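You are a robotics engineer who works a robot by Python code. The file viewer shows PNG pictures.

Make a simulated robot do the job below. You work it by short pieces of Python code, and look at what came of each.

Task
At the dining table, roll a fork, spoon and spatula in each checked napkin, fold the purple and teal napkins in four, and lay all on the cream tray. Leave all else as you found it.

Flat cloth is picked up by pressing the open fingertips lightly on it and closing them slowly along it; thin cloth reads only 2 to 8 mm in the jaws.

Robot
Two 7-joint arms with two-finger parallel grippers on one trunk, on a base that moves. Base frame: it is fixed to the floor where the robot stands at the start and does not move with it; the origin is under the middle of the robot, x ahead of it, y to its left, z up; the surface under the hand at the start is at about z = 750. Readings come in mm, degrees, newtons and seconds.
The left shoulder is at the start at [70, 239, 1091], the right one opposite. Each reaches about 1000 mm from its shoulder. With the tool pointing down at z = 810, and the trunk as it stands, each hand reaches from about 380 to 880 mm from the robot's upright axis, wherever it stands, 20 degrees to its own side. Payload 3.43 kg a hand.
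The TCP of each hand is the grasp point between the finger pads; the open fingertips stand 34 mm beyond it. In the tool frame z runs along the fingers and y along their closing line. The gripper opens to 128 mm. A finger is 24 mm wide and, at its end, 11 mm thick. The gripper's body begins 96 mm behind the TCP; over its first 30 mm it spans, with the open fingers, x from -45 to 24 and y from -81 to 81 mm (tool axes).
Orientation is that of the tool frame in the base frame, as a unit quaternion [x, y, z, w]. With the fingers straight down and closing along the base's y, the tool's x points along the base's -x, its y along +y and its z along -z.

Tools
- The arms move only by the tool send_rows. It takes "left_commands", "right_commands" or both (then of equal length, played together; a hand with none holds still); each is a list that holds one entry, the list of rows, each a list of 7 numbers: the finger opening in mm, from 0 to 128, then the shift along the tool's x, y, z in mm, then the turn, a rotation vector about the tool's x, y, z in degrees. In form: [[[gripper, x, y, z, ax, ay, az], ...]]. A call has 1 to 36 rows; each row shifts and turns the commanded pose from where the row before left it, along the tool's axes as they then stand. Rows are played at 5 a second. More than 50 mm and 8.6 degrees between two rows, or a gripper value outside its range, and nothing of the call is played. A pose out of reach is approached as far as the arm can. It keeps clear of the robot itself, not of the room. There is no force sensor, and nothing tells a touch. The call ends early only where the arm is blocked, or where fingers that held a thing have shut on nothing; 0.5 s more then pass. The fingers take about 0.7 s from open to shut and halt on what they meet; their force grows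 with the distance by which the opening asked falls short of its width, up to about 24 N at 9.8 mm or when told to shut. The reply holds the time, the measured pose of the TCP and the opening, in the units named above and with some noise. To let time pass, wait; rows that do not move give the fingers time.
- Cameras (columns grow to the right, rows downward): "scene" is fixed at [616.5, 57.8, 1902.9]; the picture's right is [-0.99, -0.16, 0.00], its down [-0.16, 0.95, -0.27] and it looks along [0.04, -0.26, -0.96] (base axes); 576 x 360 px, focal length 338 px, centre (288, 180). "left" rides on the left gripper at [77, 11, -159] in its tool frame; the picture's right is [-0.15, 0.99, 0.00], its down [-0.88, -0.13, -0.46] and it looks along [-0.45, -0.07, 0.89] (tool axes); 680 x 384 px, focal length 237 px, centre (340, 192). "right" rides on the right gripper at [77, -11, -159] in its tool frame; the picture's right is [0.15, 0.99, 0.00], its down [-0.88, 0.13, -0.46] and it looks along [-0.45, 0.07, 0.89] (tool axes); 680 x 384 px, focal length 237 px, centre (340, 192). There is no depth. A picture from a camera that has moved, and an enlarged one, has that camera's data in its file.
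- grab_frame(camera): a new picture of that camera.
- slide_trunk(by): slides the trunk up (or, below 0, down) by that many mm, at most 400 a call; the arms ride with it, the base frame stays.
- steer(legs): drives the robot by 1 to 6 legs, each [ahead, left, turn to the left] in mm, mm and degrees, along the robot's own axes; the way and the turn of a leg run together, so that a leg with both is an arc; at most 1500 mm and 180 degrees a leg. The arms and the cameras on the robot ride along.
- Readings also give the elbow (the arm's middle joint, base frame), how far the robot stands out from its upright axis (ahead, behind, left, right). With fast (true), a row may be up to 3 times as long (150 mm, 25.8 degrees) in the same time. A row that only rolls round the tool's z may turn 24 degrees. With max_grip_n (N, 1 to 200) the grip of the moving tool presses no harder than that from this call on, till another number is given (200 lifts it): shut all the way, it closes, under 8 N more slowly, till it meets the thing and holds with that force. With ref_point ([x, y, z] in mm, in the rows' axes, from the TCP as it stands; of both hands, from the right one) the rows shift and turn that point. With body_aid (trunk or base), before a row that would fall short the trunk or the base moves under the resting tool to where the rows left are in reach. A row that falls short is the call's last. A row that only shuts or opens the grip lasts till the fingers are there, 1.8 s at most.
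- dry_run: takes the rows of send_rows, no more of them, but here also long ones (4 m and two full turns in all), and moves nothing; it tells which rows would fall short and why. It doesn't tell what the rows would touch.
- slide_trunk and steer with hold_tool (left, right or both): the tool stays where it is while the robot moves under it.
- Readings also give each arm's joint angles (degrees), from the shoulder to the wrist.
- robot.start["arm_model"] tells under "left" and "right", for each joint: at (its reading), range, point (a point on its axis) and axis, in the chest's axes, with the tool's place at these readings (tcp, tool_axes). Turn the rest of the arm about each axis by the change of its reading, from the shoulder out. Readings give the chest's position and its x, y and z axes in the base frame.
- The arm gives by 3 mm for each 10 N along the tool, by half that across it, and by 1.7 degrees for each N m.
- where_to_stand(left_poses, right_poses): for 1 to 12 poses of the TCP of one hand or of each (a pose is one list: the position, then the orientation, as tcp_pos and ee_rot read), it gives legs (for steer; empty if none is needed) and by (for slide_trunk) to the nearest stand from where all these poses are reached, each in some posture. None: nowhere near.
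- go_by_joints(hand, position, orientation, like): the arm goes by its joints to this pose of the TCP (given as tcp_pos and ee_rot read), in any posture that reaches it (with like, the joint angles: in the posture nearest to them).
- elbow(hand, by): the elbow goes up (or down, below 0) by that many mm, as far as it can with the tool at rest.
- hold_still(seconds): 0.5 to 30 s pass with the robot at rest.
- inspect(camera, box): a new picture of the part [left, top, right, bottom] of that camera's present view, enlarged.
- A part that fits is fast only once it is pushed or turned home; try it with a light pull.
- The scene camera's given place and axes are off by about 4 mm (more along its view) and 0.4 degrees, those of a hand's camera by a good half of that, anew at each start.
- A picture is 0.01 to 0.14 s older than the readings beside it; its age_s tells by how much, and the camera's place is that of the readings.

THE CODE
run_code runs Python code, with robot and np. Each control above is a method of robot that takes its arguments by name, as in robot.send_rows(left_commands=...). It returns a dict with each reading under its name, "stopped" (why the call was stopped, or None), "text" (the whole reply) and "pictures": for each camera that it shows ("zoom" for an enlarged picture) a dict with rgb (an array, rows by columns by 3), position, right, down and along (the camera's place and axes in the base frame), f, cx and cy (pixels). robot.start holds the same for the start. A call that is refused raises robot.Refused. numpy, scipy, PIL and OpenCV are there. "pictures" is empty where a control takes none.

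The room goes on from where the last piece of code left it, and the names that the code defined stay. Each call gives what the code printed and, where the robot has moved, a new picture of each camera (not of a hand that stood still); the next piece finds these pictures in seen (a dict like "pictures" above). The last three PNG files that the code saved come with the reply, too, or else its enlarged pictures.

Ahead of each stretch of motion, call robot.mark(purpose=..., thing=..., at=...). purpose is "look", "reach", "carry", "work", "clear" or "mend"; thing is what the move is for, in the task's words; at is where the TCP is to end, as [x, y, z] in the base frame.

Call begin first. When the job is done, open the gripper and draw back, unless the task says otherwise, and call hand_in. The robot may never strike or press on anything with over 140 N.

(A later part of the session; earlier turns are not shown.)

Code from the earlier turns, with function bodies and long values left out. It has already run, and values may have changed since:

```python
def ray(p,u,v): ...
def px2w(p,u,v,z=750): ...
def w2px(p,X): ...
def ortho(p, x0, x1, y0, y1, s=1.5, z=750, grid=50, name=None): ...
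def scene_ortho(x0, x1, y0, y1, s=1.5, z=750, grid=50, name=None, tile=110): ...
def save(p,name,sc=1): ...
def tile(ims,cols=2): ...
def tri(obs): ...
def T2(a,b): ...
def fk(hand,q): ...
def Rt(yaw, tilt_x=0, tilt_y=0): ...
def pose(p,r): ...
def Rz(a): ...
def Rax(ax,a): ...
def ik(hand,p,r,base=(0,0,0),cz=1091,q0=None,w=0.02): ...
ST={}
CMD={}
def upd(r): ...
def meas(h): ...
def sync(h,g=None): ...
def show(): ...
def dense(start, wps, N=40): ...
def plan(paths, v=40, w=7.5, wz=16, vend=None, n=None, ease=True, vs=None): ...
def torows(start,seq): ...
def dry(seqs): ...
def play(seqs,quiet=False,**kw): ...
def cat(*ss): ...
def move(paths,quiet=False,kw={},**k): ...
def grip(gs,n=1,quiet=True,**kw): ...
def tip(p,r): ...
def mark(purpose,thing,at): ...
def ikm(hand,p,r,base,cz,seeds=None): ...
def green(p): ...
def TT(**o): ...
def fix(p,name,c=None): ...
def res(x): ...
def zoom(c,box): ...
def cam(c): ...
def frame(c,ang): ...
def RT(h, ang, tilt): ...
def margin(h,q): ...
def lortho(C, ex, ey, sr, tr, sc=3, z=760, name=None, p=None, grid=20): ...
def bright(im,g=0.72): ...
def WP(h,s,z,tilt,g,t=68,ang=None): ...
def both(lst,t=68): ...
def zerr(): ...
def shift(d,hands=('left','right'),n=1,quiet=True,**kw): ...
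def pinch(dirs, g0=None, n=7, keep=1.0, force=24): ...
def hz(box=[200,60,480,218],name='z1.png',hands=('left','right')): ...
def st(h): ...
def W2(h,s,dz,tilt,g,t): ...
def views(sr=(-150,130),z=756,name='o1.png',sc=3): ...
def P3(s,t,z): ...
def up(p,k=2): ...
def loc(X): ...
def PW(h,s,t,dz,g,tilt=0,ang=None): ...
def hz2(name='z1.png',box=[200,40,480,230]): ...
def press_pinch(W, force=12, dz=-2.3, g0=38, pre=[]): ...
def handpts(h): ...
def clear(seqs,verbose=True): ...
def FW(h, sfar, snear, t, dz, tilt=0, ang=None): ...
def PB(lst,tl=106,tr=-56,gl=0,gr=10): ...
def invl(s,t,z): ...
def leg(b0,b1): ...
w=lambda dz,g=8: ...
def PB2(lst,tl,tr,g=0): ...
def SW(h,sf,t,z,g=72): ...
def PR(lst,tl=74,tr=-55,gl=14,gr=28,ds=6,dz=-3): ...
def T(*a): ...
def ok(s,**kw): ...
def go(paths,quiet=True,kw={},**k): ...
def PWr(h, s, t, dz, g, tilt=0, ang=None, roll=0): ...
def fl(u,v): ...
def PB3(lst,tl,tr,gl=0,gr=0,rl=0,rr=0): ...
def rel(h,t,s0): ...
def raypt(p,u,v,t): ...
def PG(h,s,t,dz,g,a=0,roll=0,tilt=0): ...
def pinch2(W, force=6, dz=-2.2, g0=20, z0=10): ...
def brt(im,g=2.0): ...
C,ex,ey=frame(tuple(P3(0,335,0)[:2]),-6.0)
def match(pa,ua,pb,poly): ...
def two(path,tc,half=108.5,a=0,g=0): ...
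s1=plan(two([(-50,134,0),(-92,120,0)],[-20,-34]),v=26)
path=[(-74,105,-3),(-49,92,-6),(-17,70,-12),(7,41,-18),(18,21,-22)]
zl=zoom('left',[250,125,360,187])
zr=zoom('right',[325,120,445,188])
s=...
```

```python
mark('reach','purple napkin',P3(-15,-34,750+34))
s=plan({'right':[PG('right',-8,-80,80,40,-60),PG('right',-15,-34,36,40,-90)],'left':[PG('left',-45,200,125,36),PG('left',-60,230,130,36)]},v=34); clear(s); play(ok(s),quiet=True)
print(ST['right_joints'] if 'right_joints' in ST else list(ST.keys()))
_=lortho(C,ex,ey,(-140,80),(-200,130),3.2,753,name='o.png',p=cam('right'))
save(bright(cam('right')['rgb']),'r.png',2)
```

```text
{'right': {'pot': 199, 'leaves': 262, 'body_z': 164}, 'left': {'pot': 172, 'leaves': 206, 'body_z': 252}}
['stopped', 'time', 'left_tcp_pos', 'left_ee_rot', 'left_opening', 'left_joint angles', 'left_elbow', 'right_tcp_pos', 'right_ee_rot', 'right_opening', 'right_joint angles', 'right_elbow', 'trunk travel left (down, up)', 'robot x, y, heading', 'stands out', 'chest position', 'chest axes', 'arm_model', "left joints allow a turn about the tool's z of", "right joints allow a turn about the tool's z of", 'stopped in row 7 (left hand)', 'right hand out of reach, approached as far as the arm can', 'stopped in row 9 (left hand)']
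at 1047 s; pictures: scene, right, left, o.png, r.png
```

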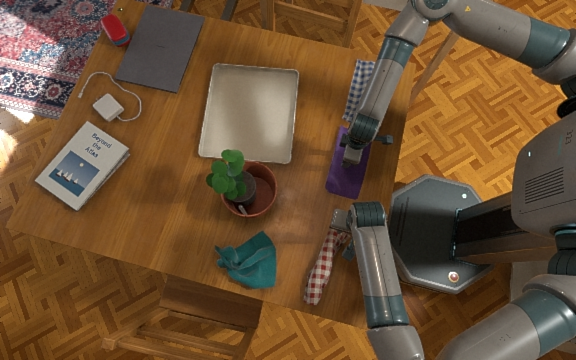

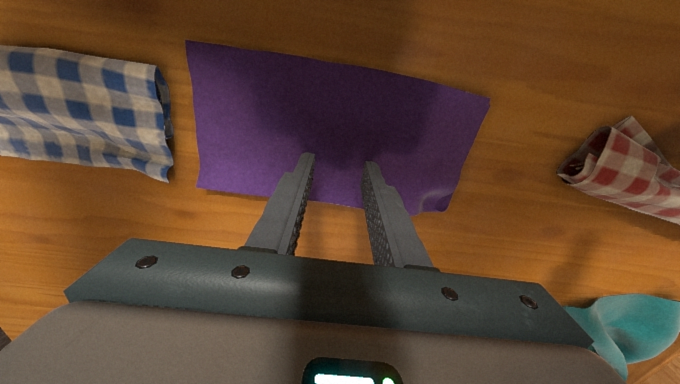

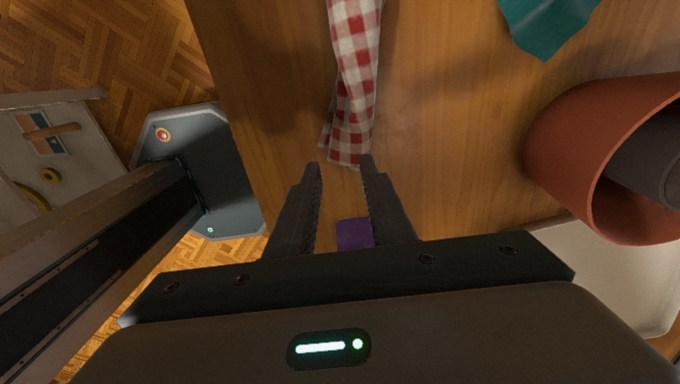

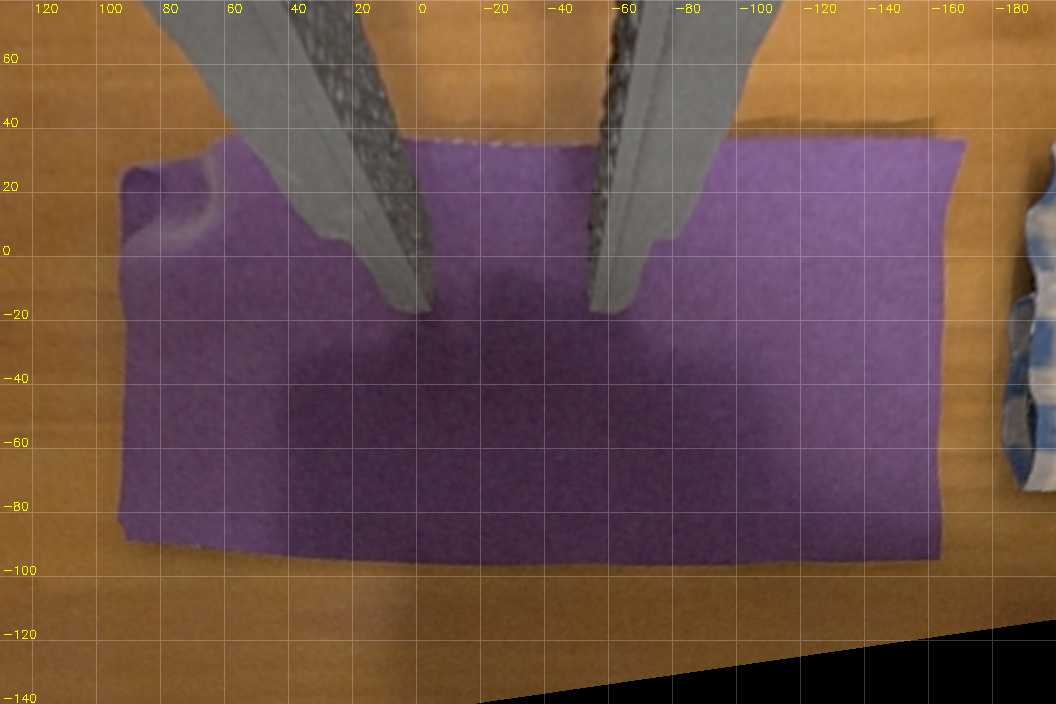

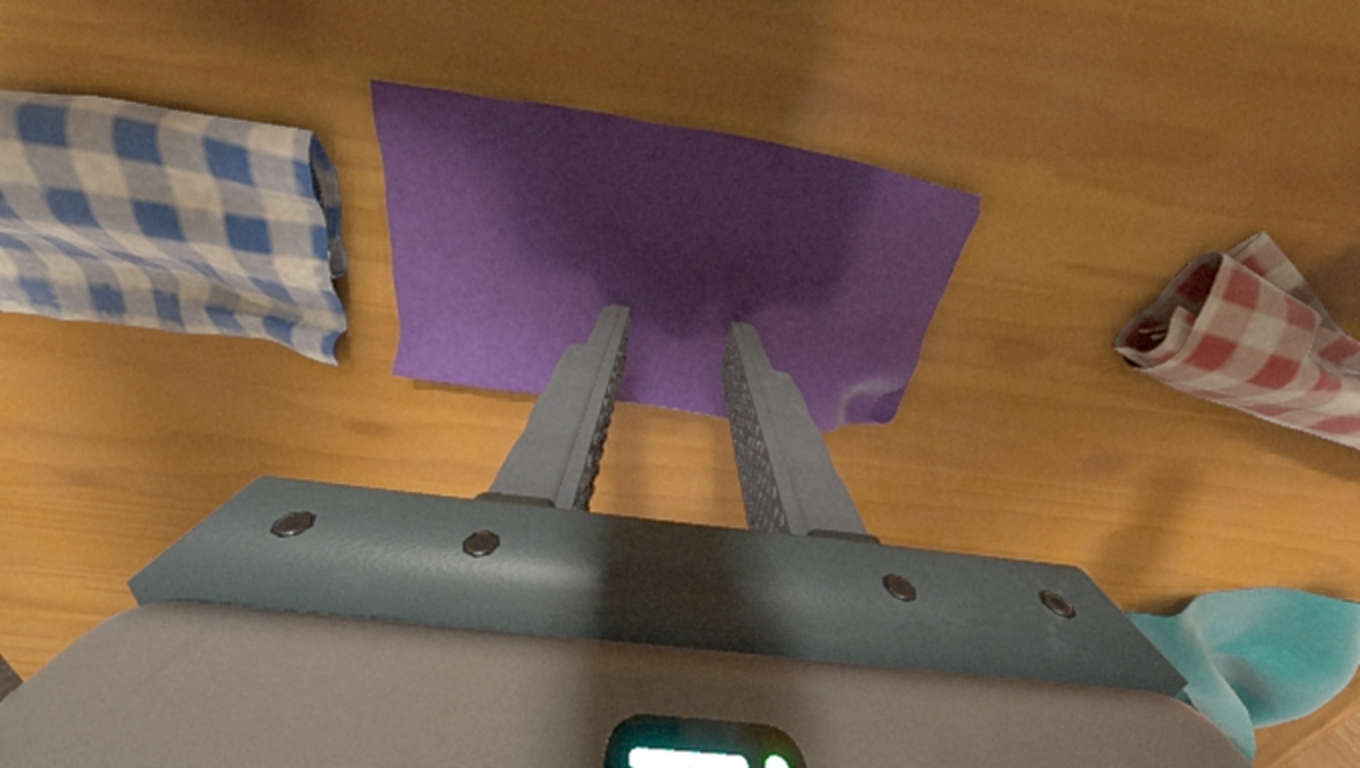

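```python
mark('reach','purple napkin',P3(-12,-35,750+34))
pinch2({'right':(-12,-35,-90,0)},force=8,dz=-2.2,g0=40,z0=12)
assert ST['right_opening']>1.5
mark('work','purple napkin',P3(-12,-35,750+34+70))
s=go({'right':[PG('right',-12,-35,25,0,-90),PG('right',-12,-35,70,0,-90)]},v=18)
print(ST['right_opening'])
save(bright(cam('right')['rgb']),'r.png',2)
z=zoom('scene',[290,110,420,230]); save(bright(z['rgb']),'z.png',2)
z=zoom('left',[280,150,440,270]); save(bright(z['rgb']),'zl.png',2)
```

```text
{'left': (np.float64(880.1), np.float64(-1.4)), 'right': (np.float64(749.2), np.float64(3.2))} 34.0 2.0
2.0
at 1054 s; pictures: scene, right, r.png, z.png, zl.png
```

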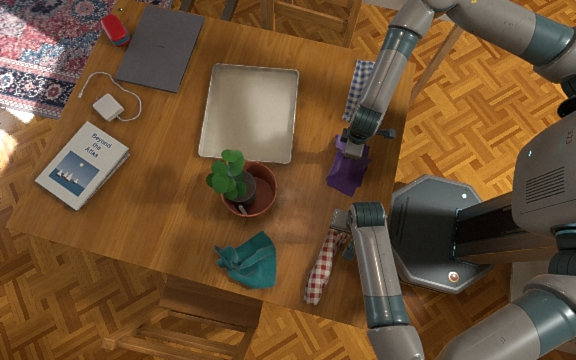

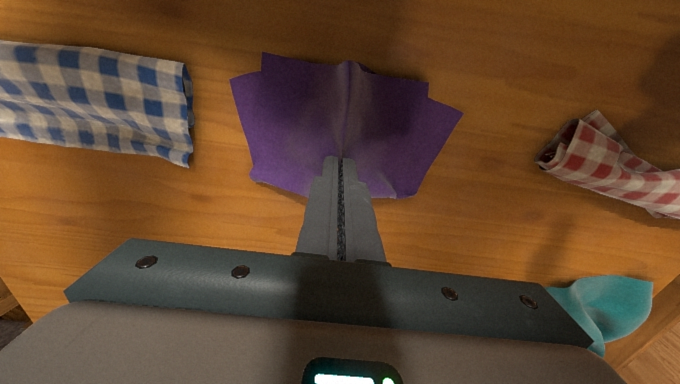

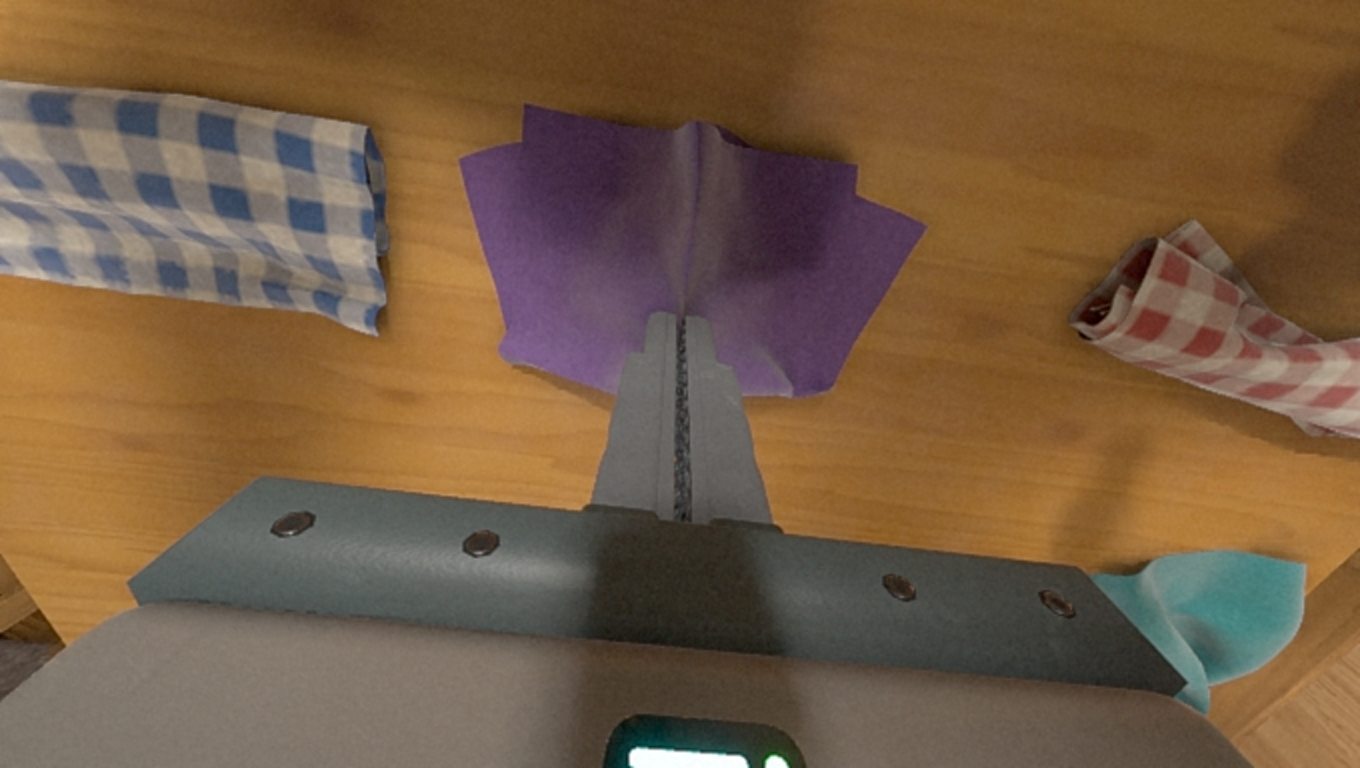

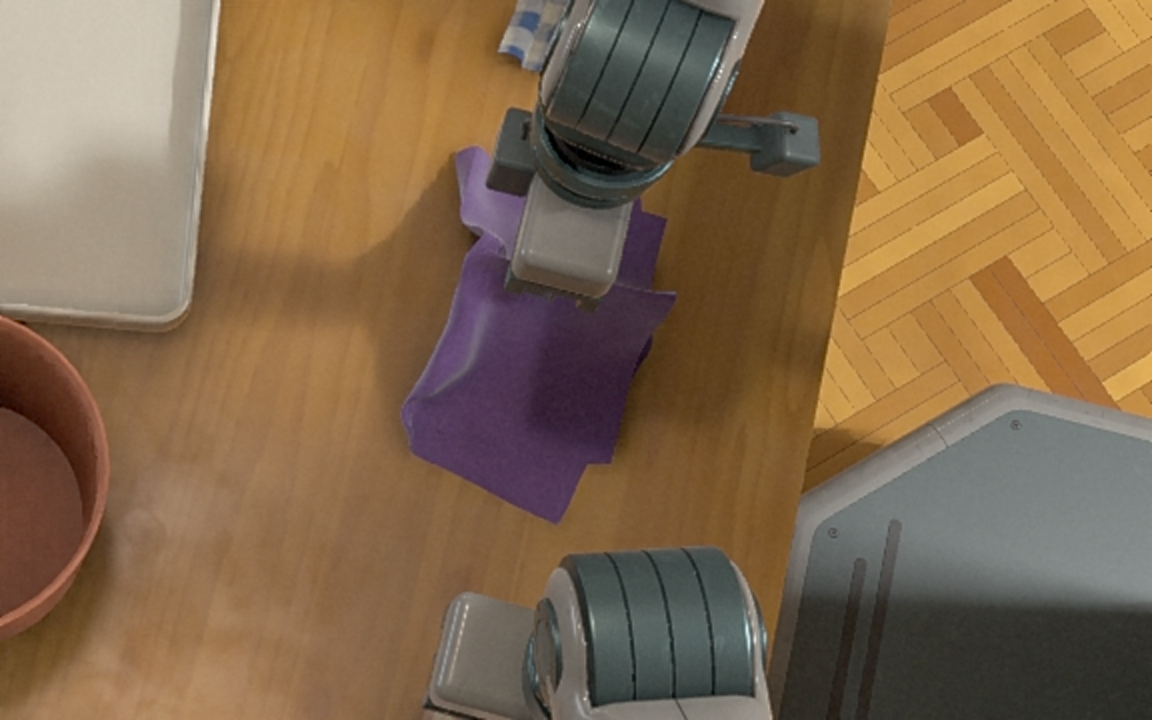

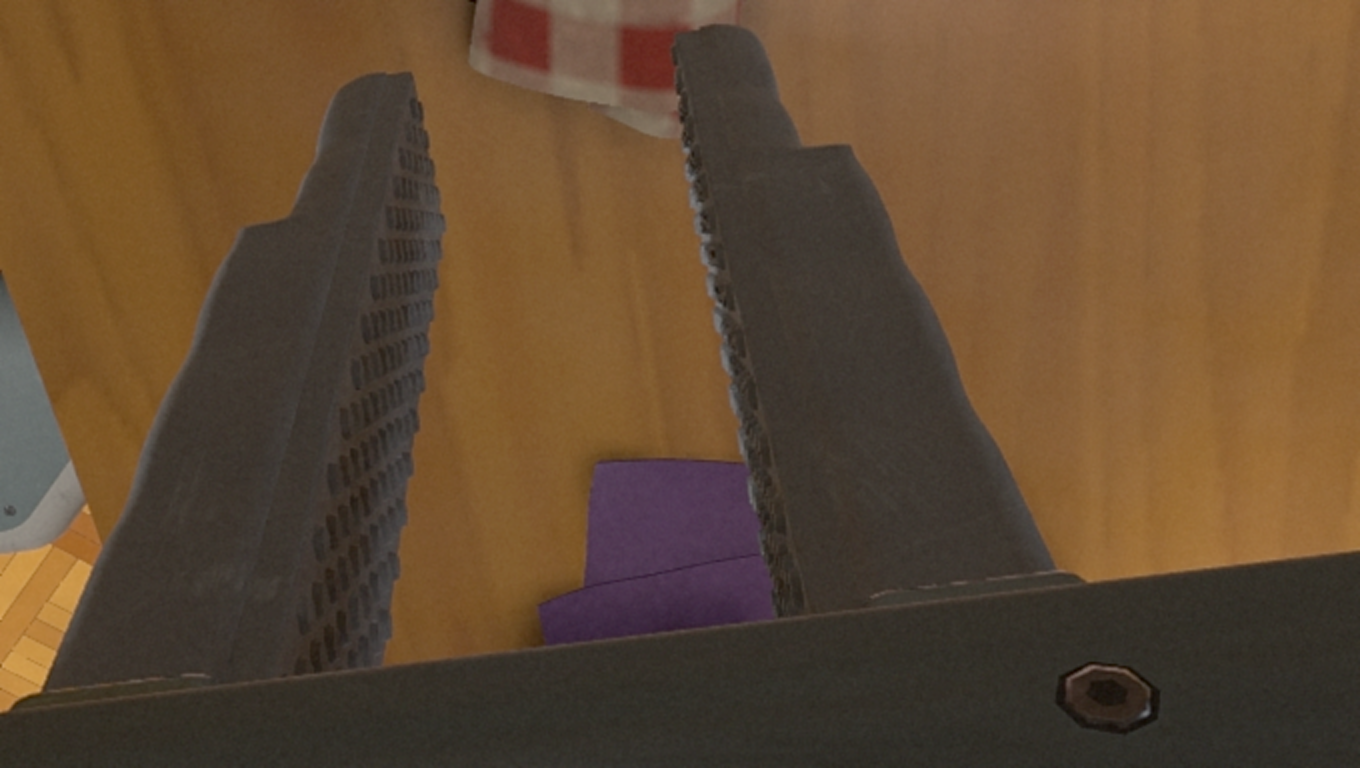

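```python
mark('mend','purple napkin',P3(-12,-35,750+34))
s=go({'right':[PG('right',-12,-35,30,0,-90)]},v=14)
save(bright(cam('right')['rgb']),'r.png',2)
z=zoom('scene',[290,110,420,230]); save(bright(z['rgb']),'z.png',2)
```

```text
at 1055 s; pictures: scene, right, r.png, z.png
```

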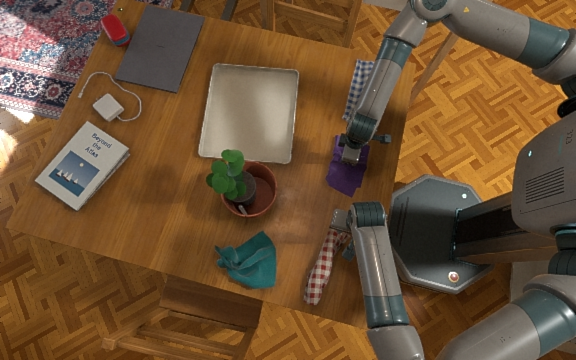

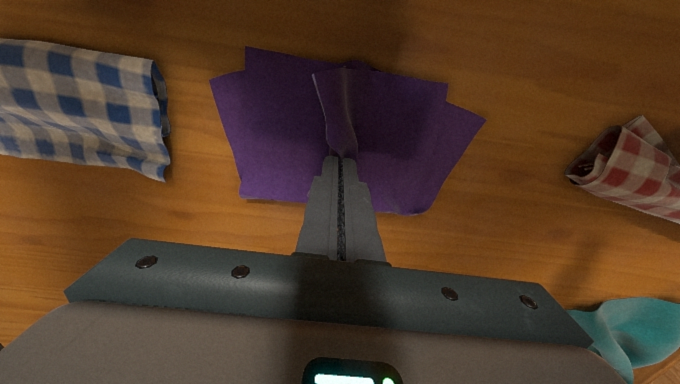

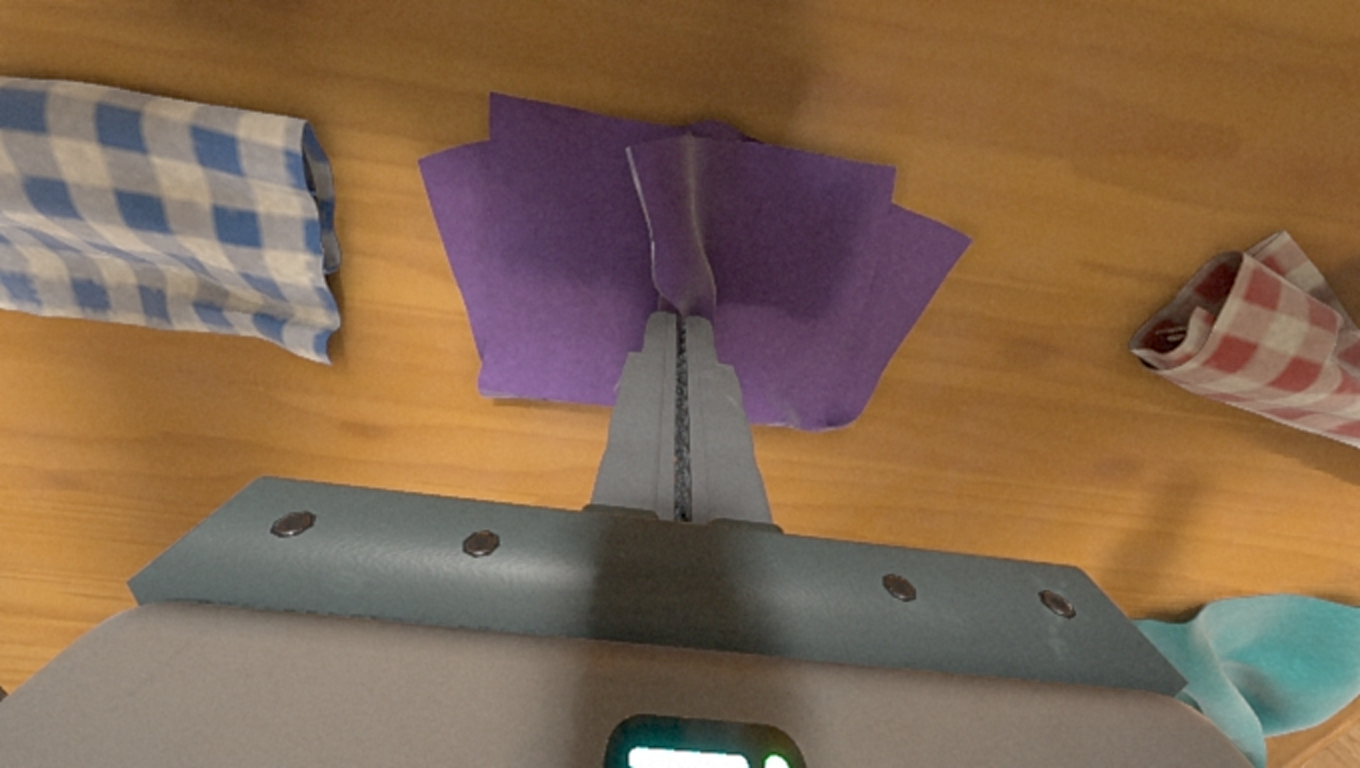

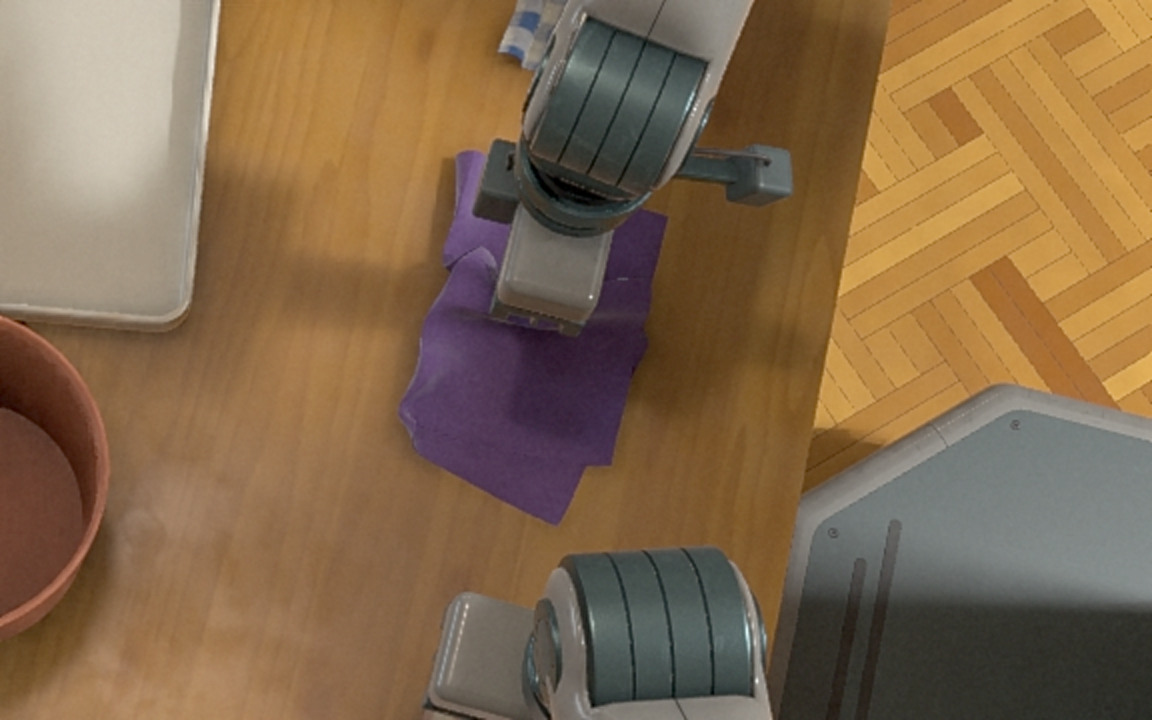

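```python
_=lortho(C,ex,ey,(-140,80),(-200,130),3.2,753,name='o.png',p=cam('right'))
_=lortho(C,ex,ey,(-140,80),(-200,130),3.2,753,name='o2.png')
```

```text
at 1055 s; pictures: o.png, o2.png
```

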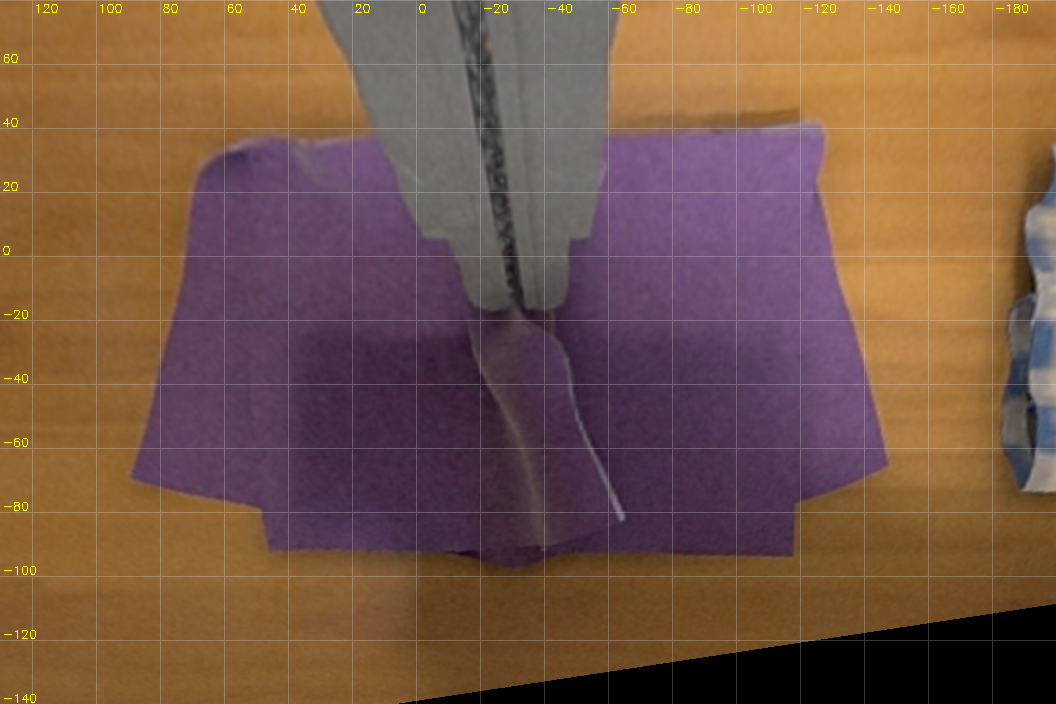

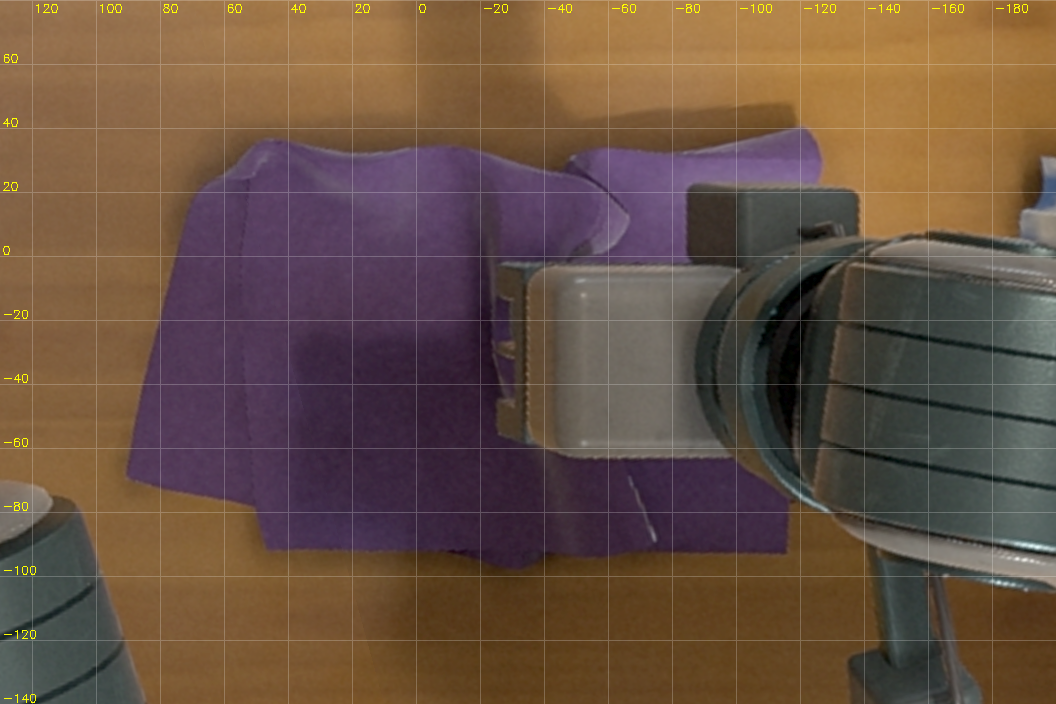

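```python
mark('mend','purple napkin',P3(-28,-102,750+34))
s=plan({'right':[PG('right',-12,-35,32,26,-90)]},n=2); play(ok(s),quiet=True)
s=plan({'right':[PG('right',-13,-40,62,24,-82),PG('right',-22,-85,62,8,-40,4),PG('right',-28,-102,30,4,-6,5),PG('right',-28,-102,10,4,0,5)],
        'left':[PG('left',-52,190,118,28),PG('left',-40,110,85,14,0,-4),PG('left',-28,42,35,4,0,-5),PG('left',-28,35,10,4,0,-5)]},v=30); clear(s); play(ok(s),quiet=True)
views((-140,80),754,'o1.png',3)
hz2('z1.png',[220,70,460,250])
```

```text
{'right': {'pot': 204, 'leaves': 260, 'body_z': 135}, 'left': {'pot': 145, 'leaves': 214, 'body_z': 139}}
at 1060 s; pictures: scene, right, left, o1.png, z1.png
```

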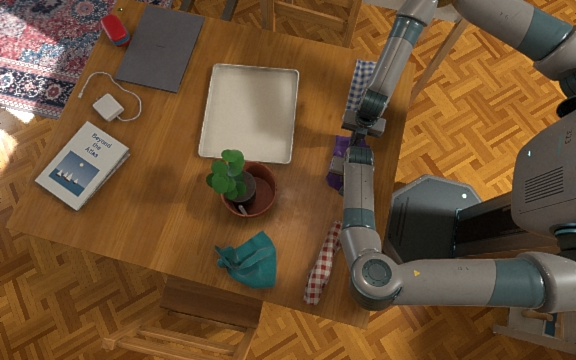

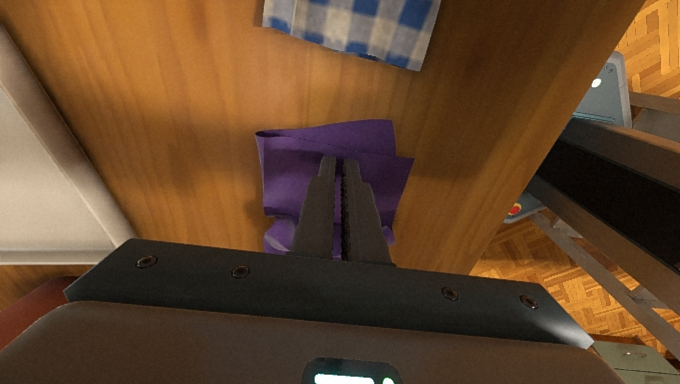

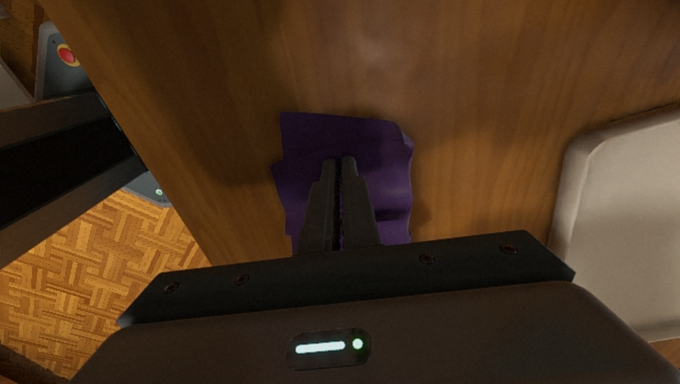

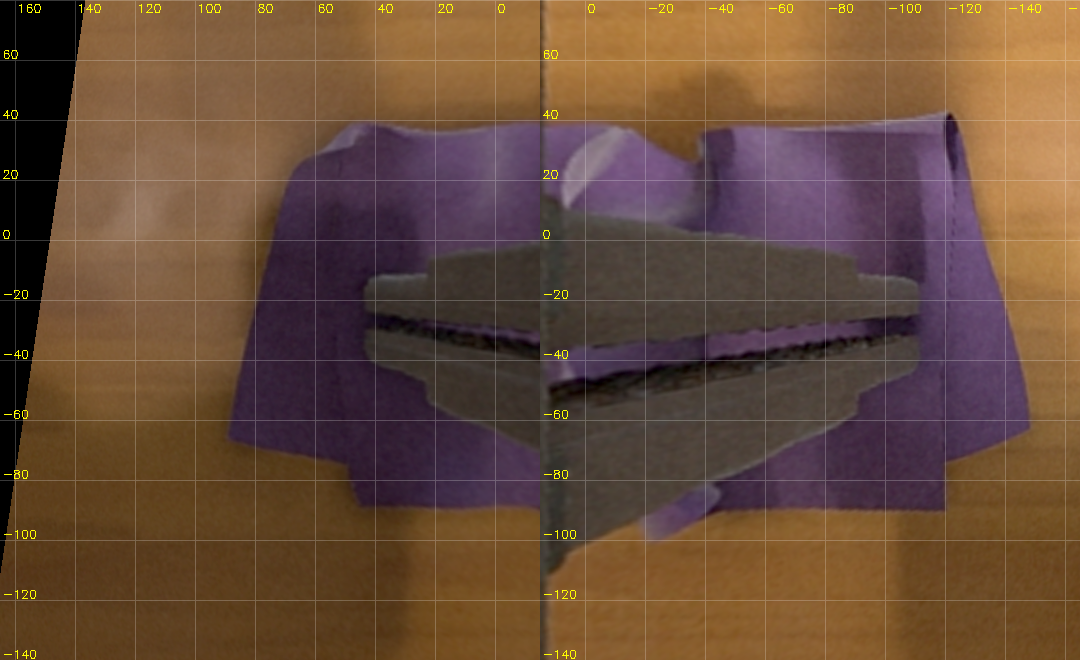

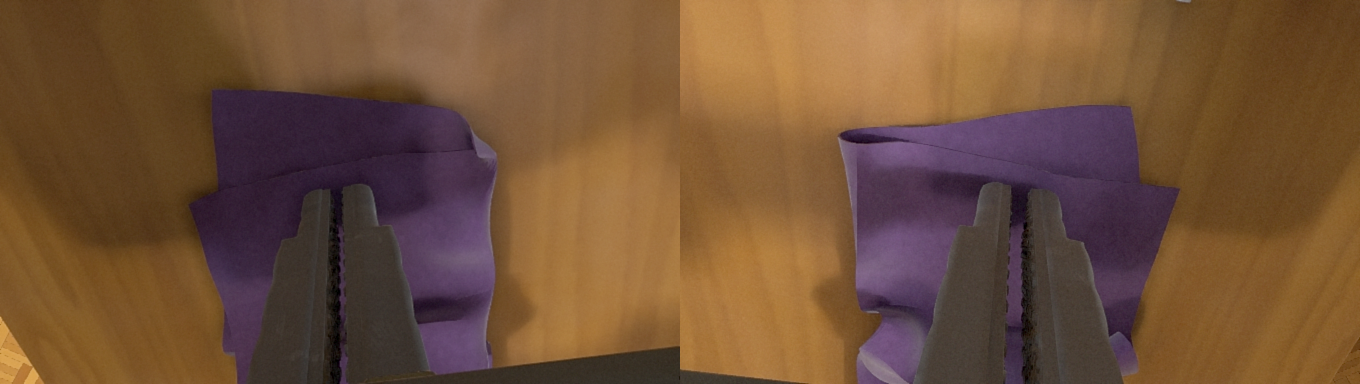

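```python
mark('mend','purple napkin',P3(-28,-146,750+34))
s1=plan({'right':[PG('right',-28,-102,4,4,0,4),PG('right',-28,-102,0,4,0,3)],'left':[PG('left',-28,35,4,4,0,-4),PG('left',-28,35,0,4,0,-3)]},vs=[8,4])
play(ok(s1),quiet=True); print(zerr())
s2=plan({'right':[PG('right',-28,-124,-0.2,4,0,1),PG('right',-28,-145,-0.3,4,0,0)],'left':[PG('left',-28,57,-0.2,4,0,-1),PG('left',-28,78,-0.3,4,0,0)]},v=7)
play(ok(s2),quiet=True); print(zerr())
views((-140,80),754,'o1.png',3)
hz2('z1.png',[220,70,460,250])
_=lortho(C,ex,ey,(-140,80),(-200,130),3.2,753,name='o2.png')
```

```text
{'left': (np.float64(752.2), np.float64(0.7)), 'right': (np.float64(749.9), np.float64(1.7))}
{'left': (np.float64(752.0), np.float64(0.8)), 'right': (np.float64(749.6), np.float64(1.7))}
at 1063 s; pictures: scene, right, left, o1.png, z1.png, o2.png
```

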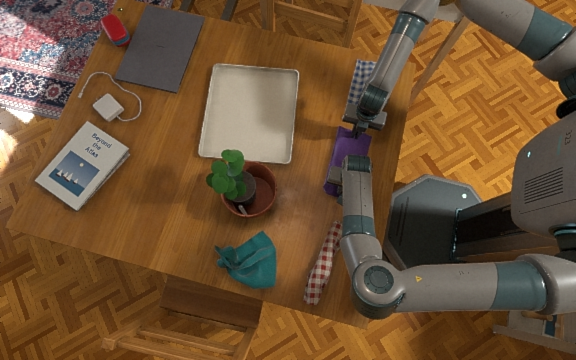

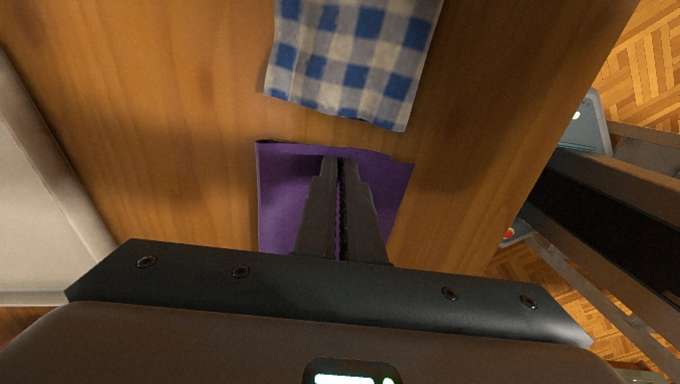

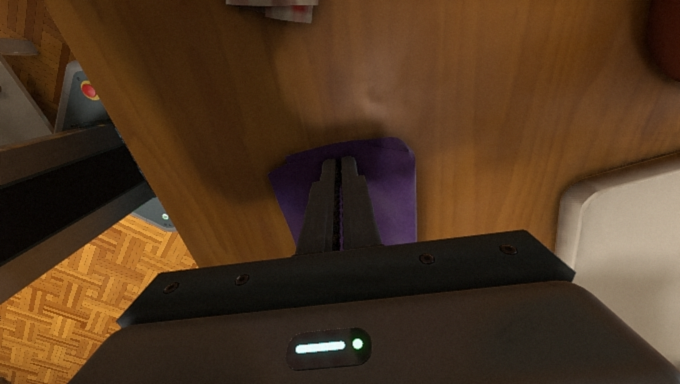

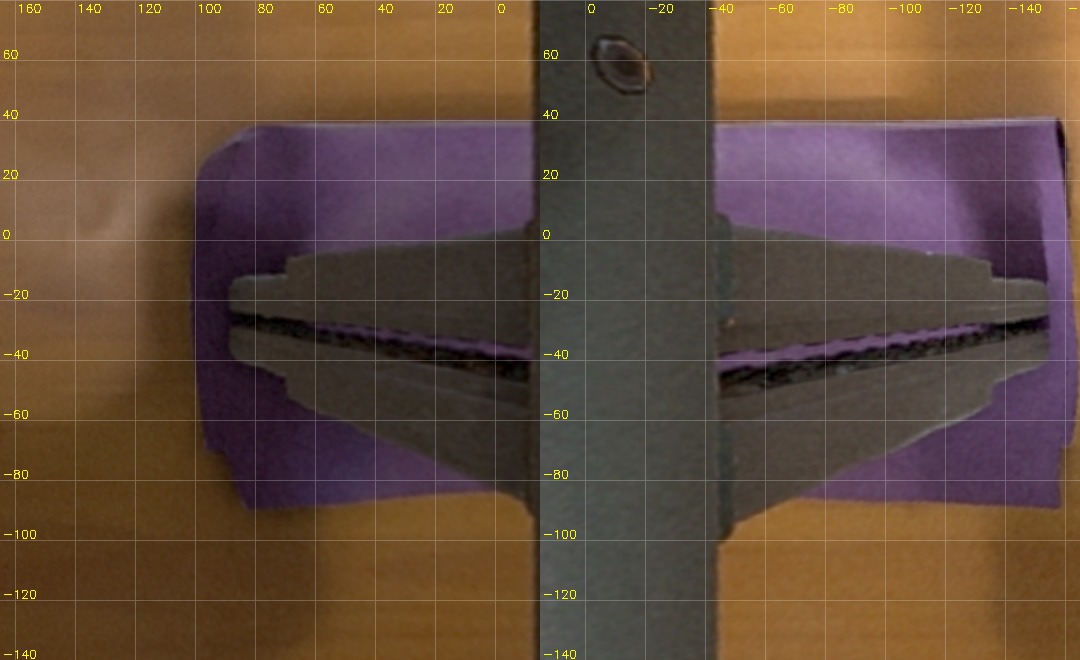

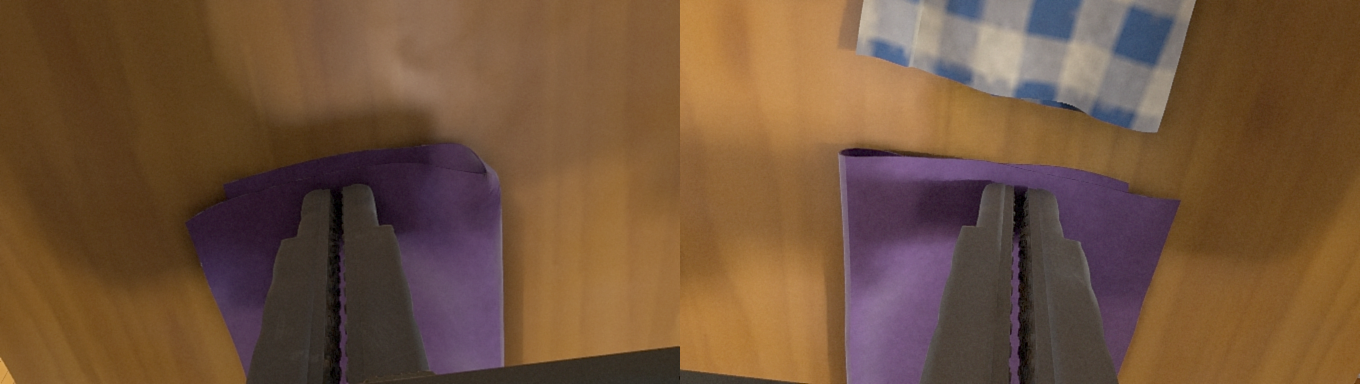

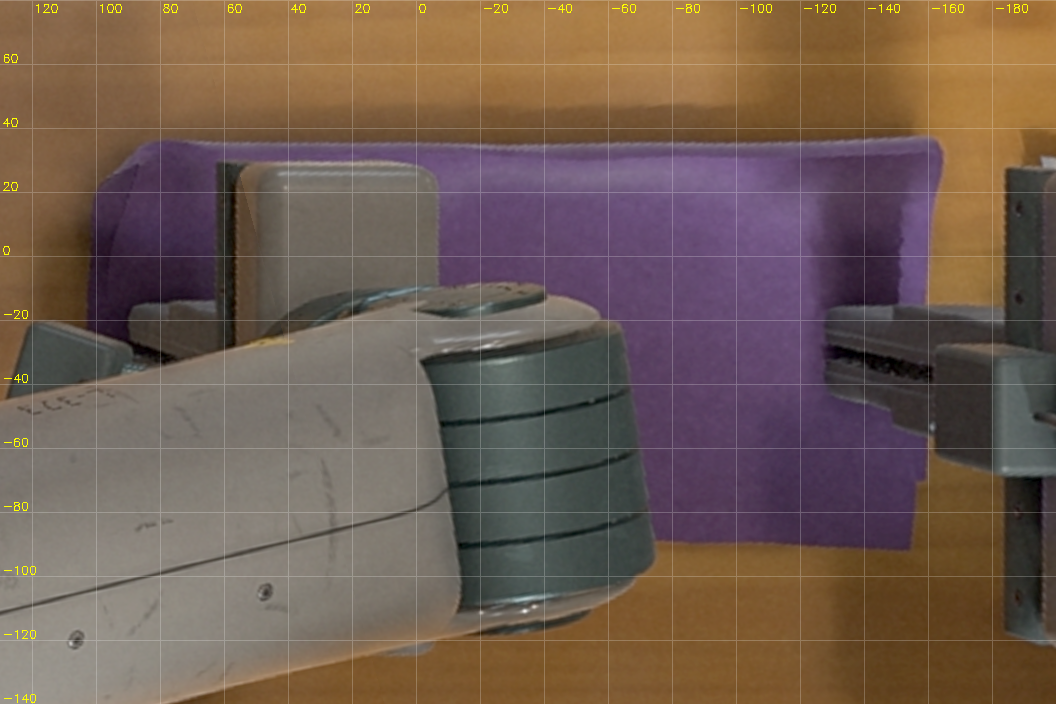

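```python
mark('mend','purple napkin',P3(-10,-146,750+34))
s2=plan({'right':[PG('right',-10,-146.5,0,4,0,0)],'left':[PG('left',-9,80.5,-0.3,4,0,0)]},v=5)
play(ok(s2),quiet=True); print(zerr())
views((-140,80),754,'o1.png',3)
hz2('z1.png',[220,70,460,250])
```

```text
{'left': (np.float64(752.0), np.float64(0.8)), 'right': (np.float64(749.5), np.float64(1.3))}
at 1064 s; pictures: scene, right, left, o1.png, z1.png
```

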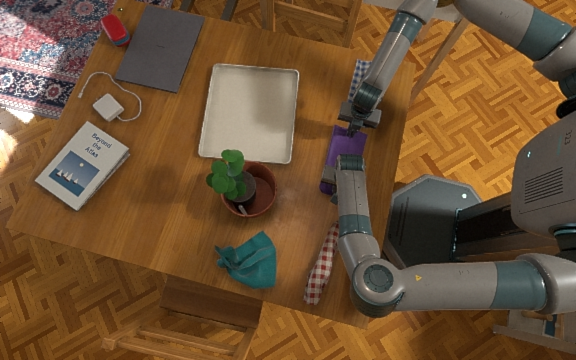

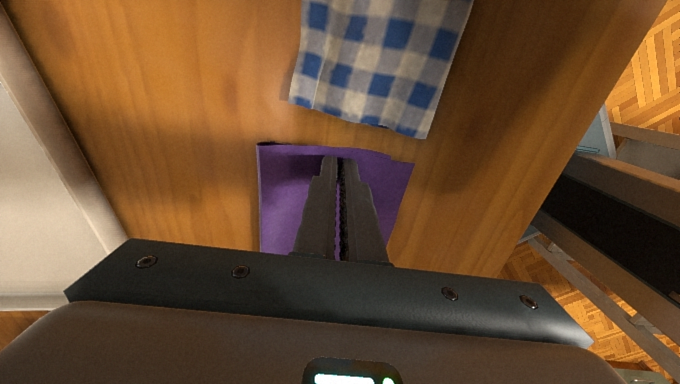

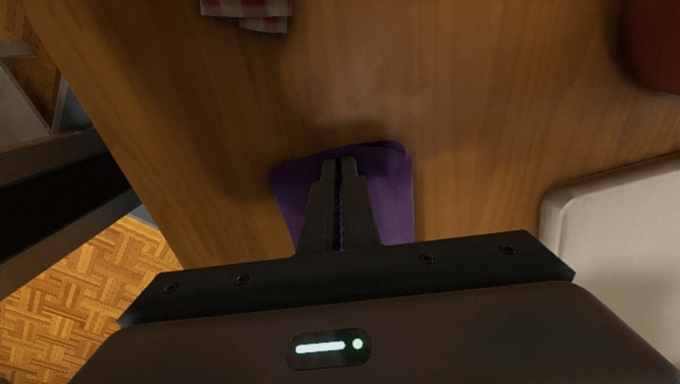

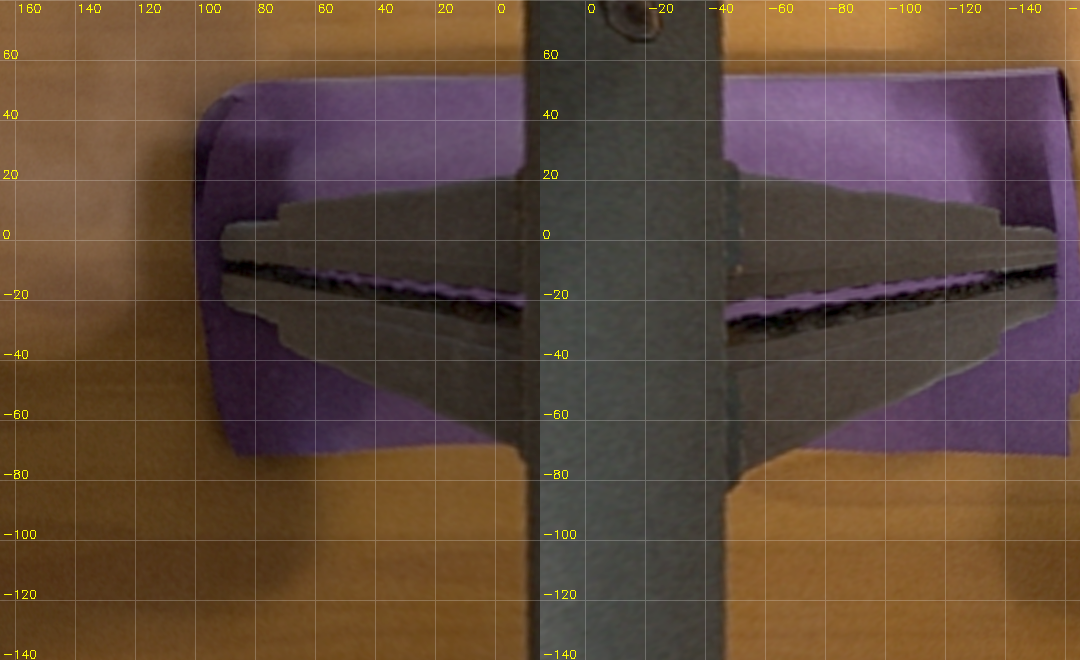

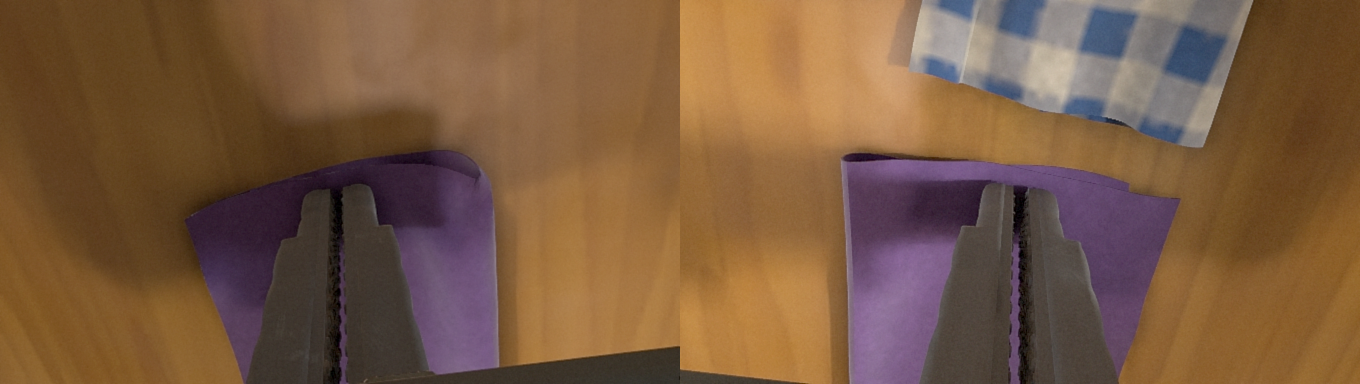

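```python
mark('mend','purple napkin',P3(5,-146,750+34))
s2=plan({'right':[PG('right',-9,-146.5,0.9,4,0,0),PG('right',6,-146,0.9,4,0,0)],'left':[PG('left',-9,80.5,-0.1,4,0,0),PG('left',-4,80.5,-0.1,4,0,0)]},vs=[2,5])
play(ok(s2),quiet=True); print(zerr())
views((-140,80),754,'o1.png',3)
hz2('z1.png',[220,70,460,250])
```

```text
{'left': (np.float64(752.0), np.float64(0.6)), 'right': (np.float64(749.6), np.float64(0.5))}
at 1066 s; pictures: scene, right, left, o1.png, z1.png
```

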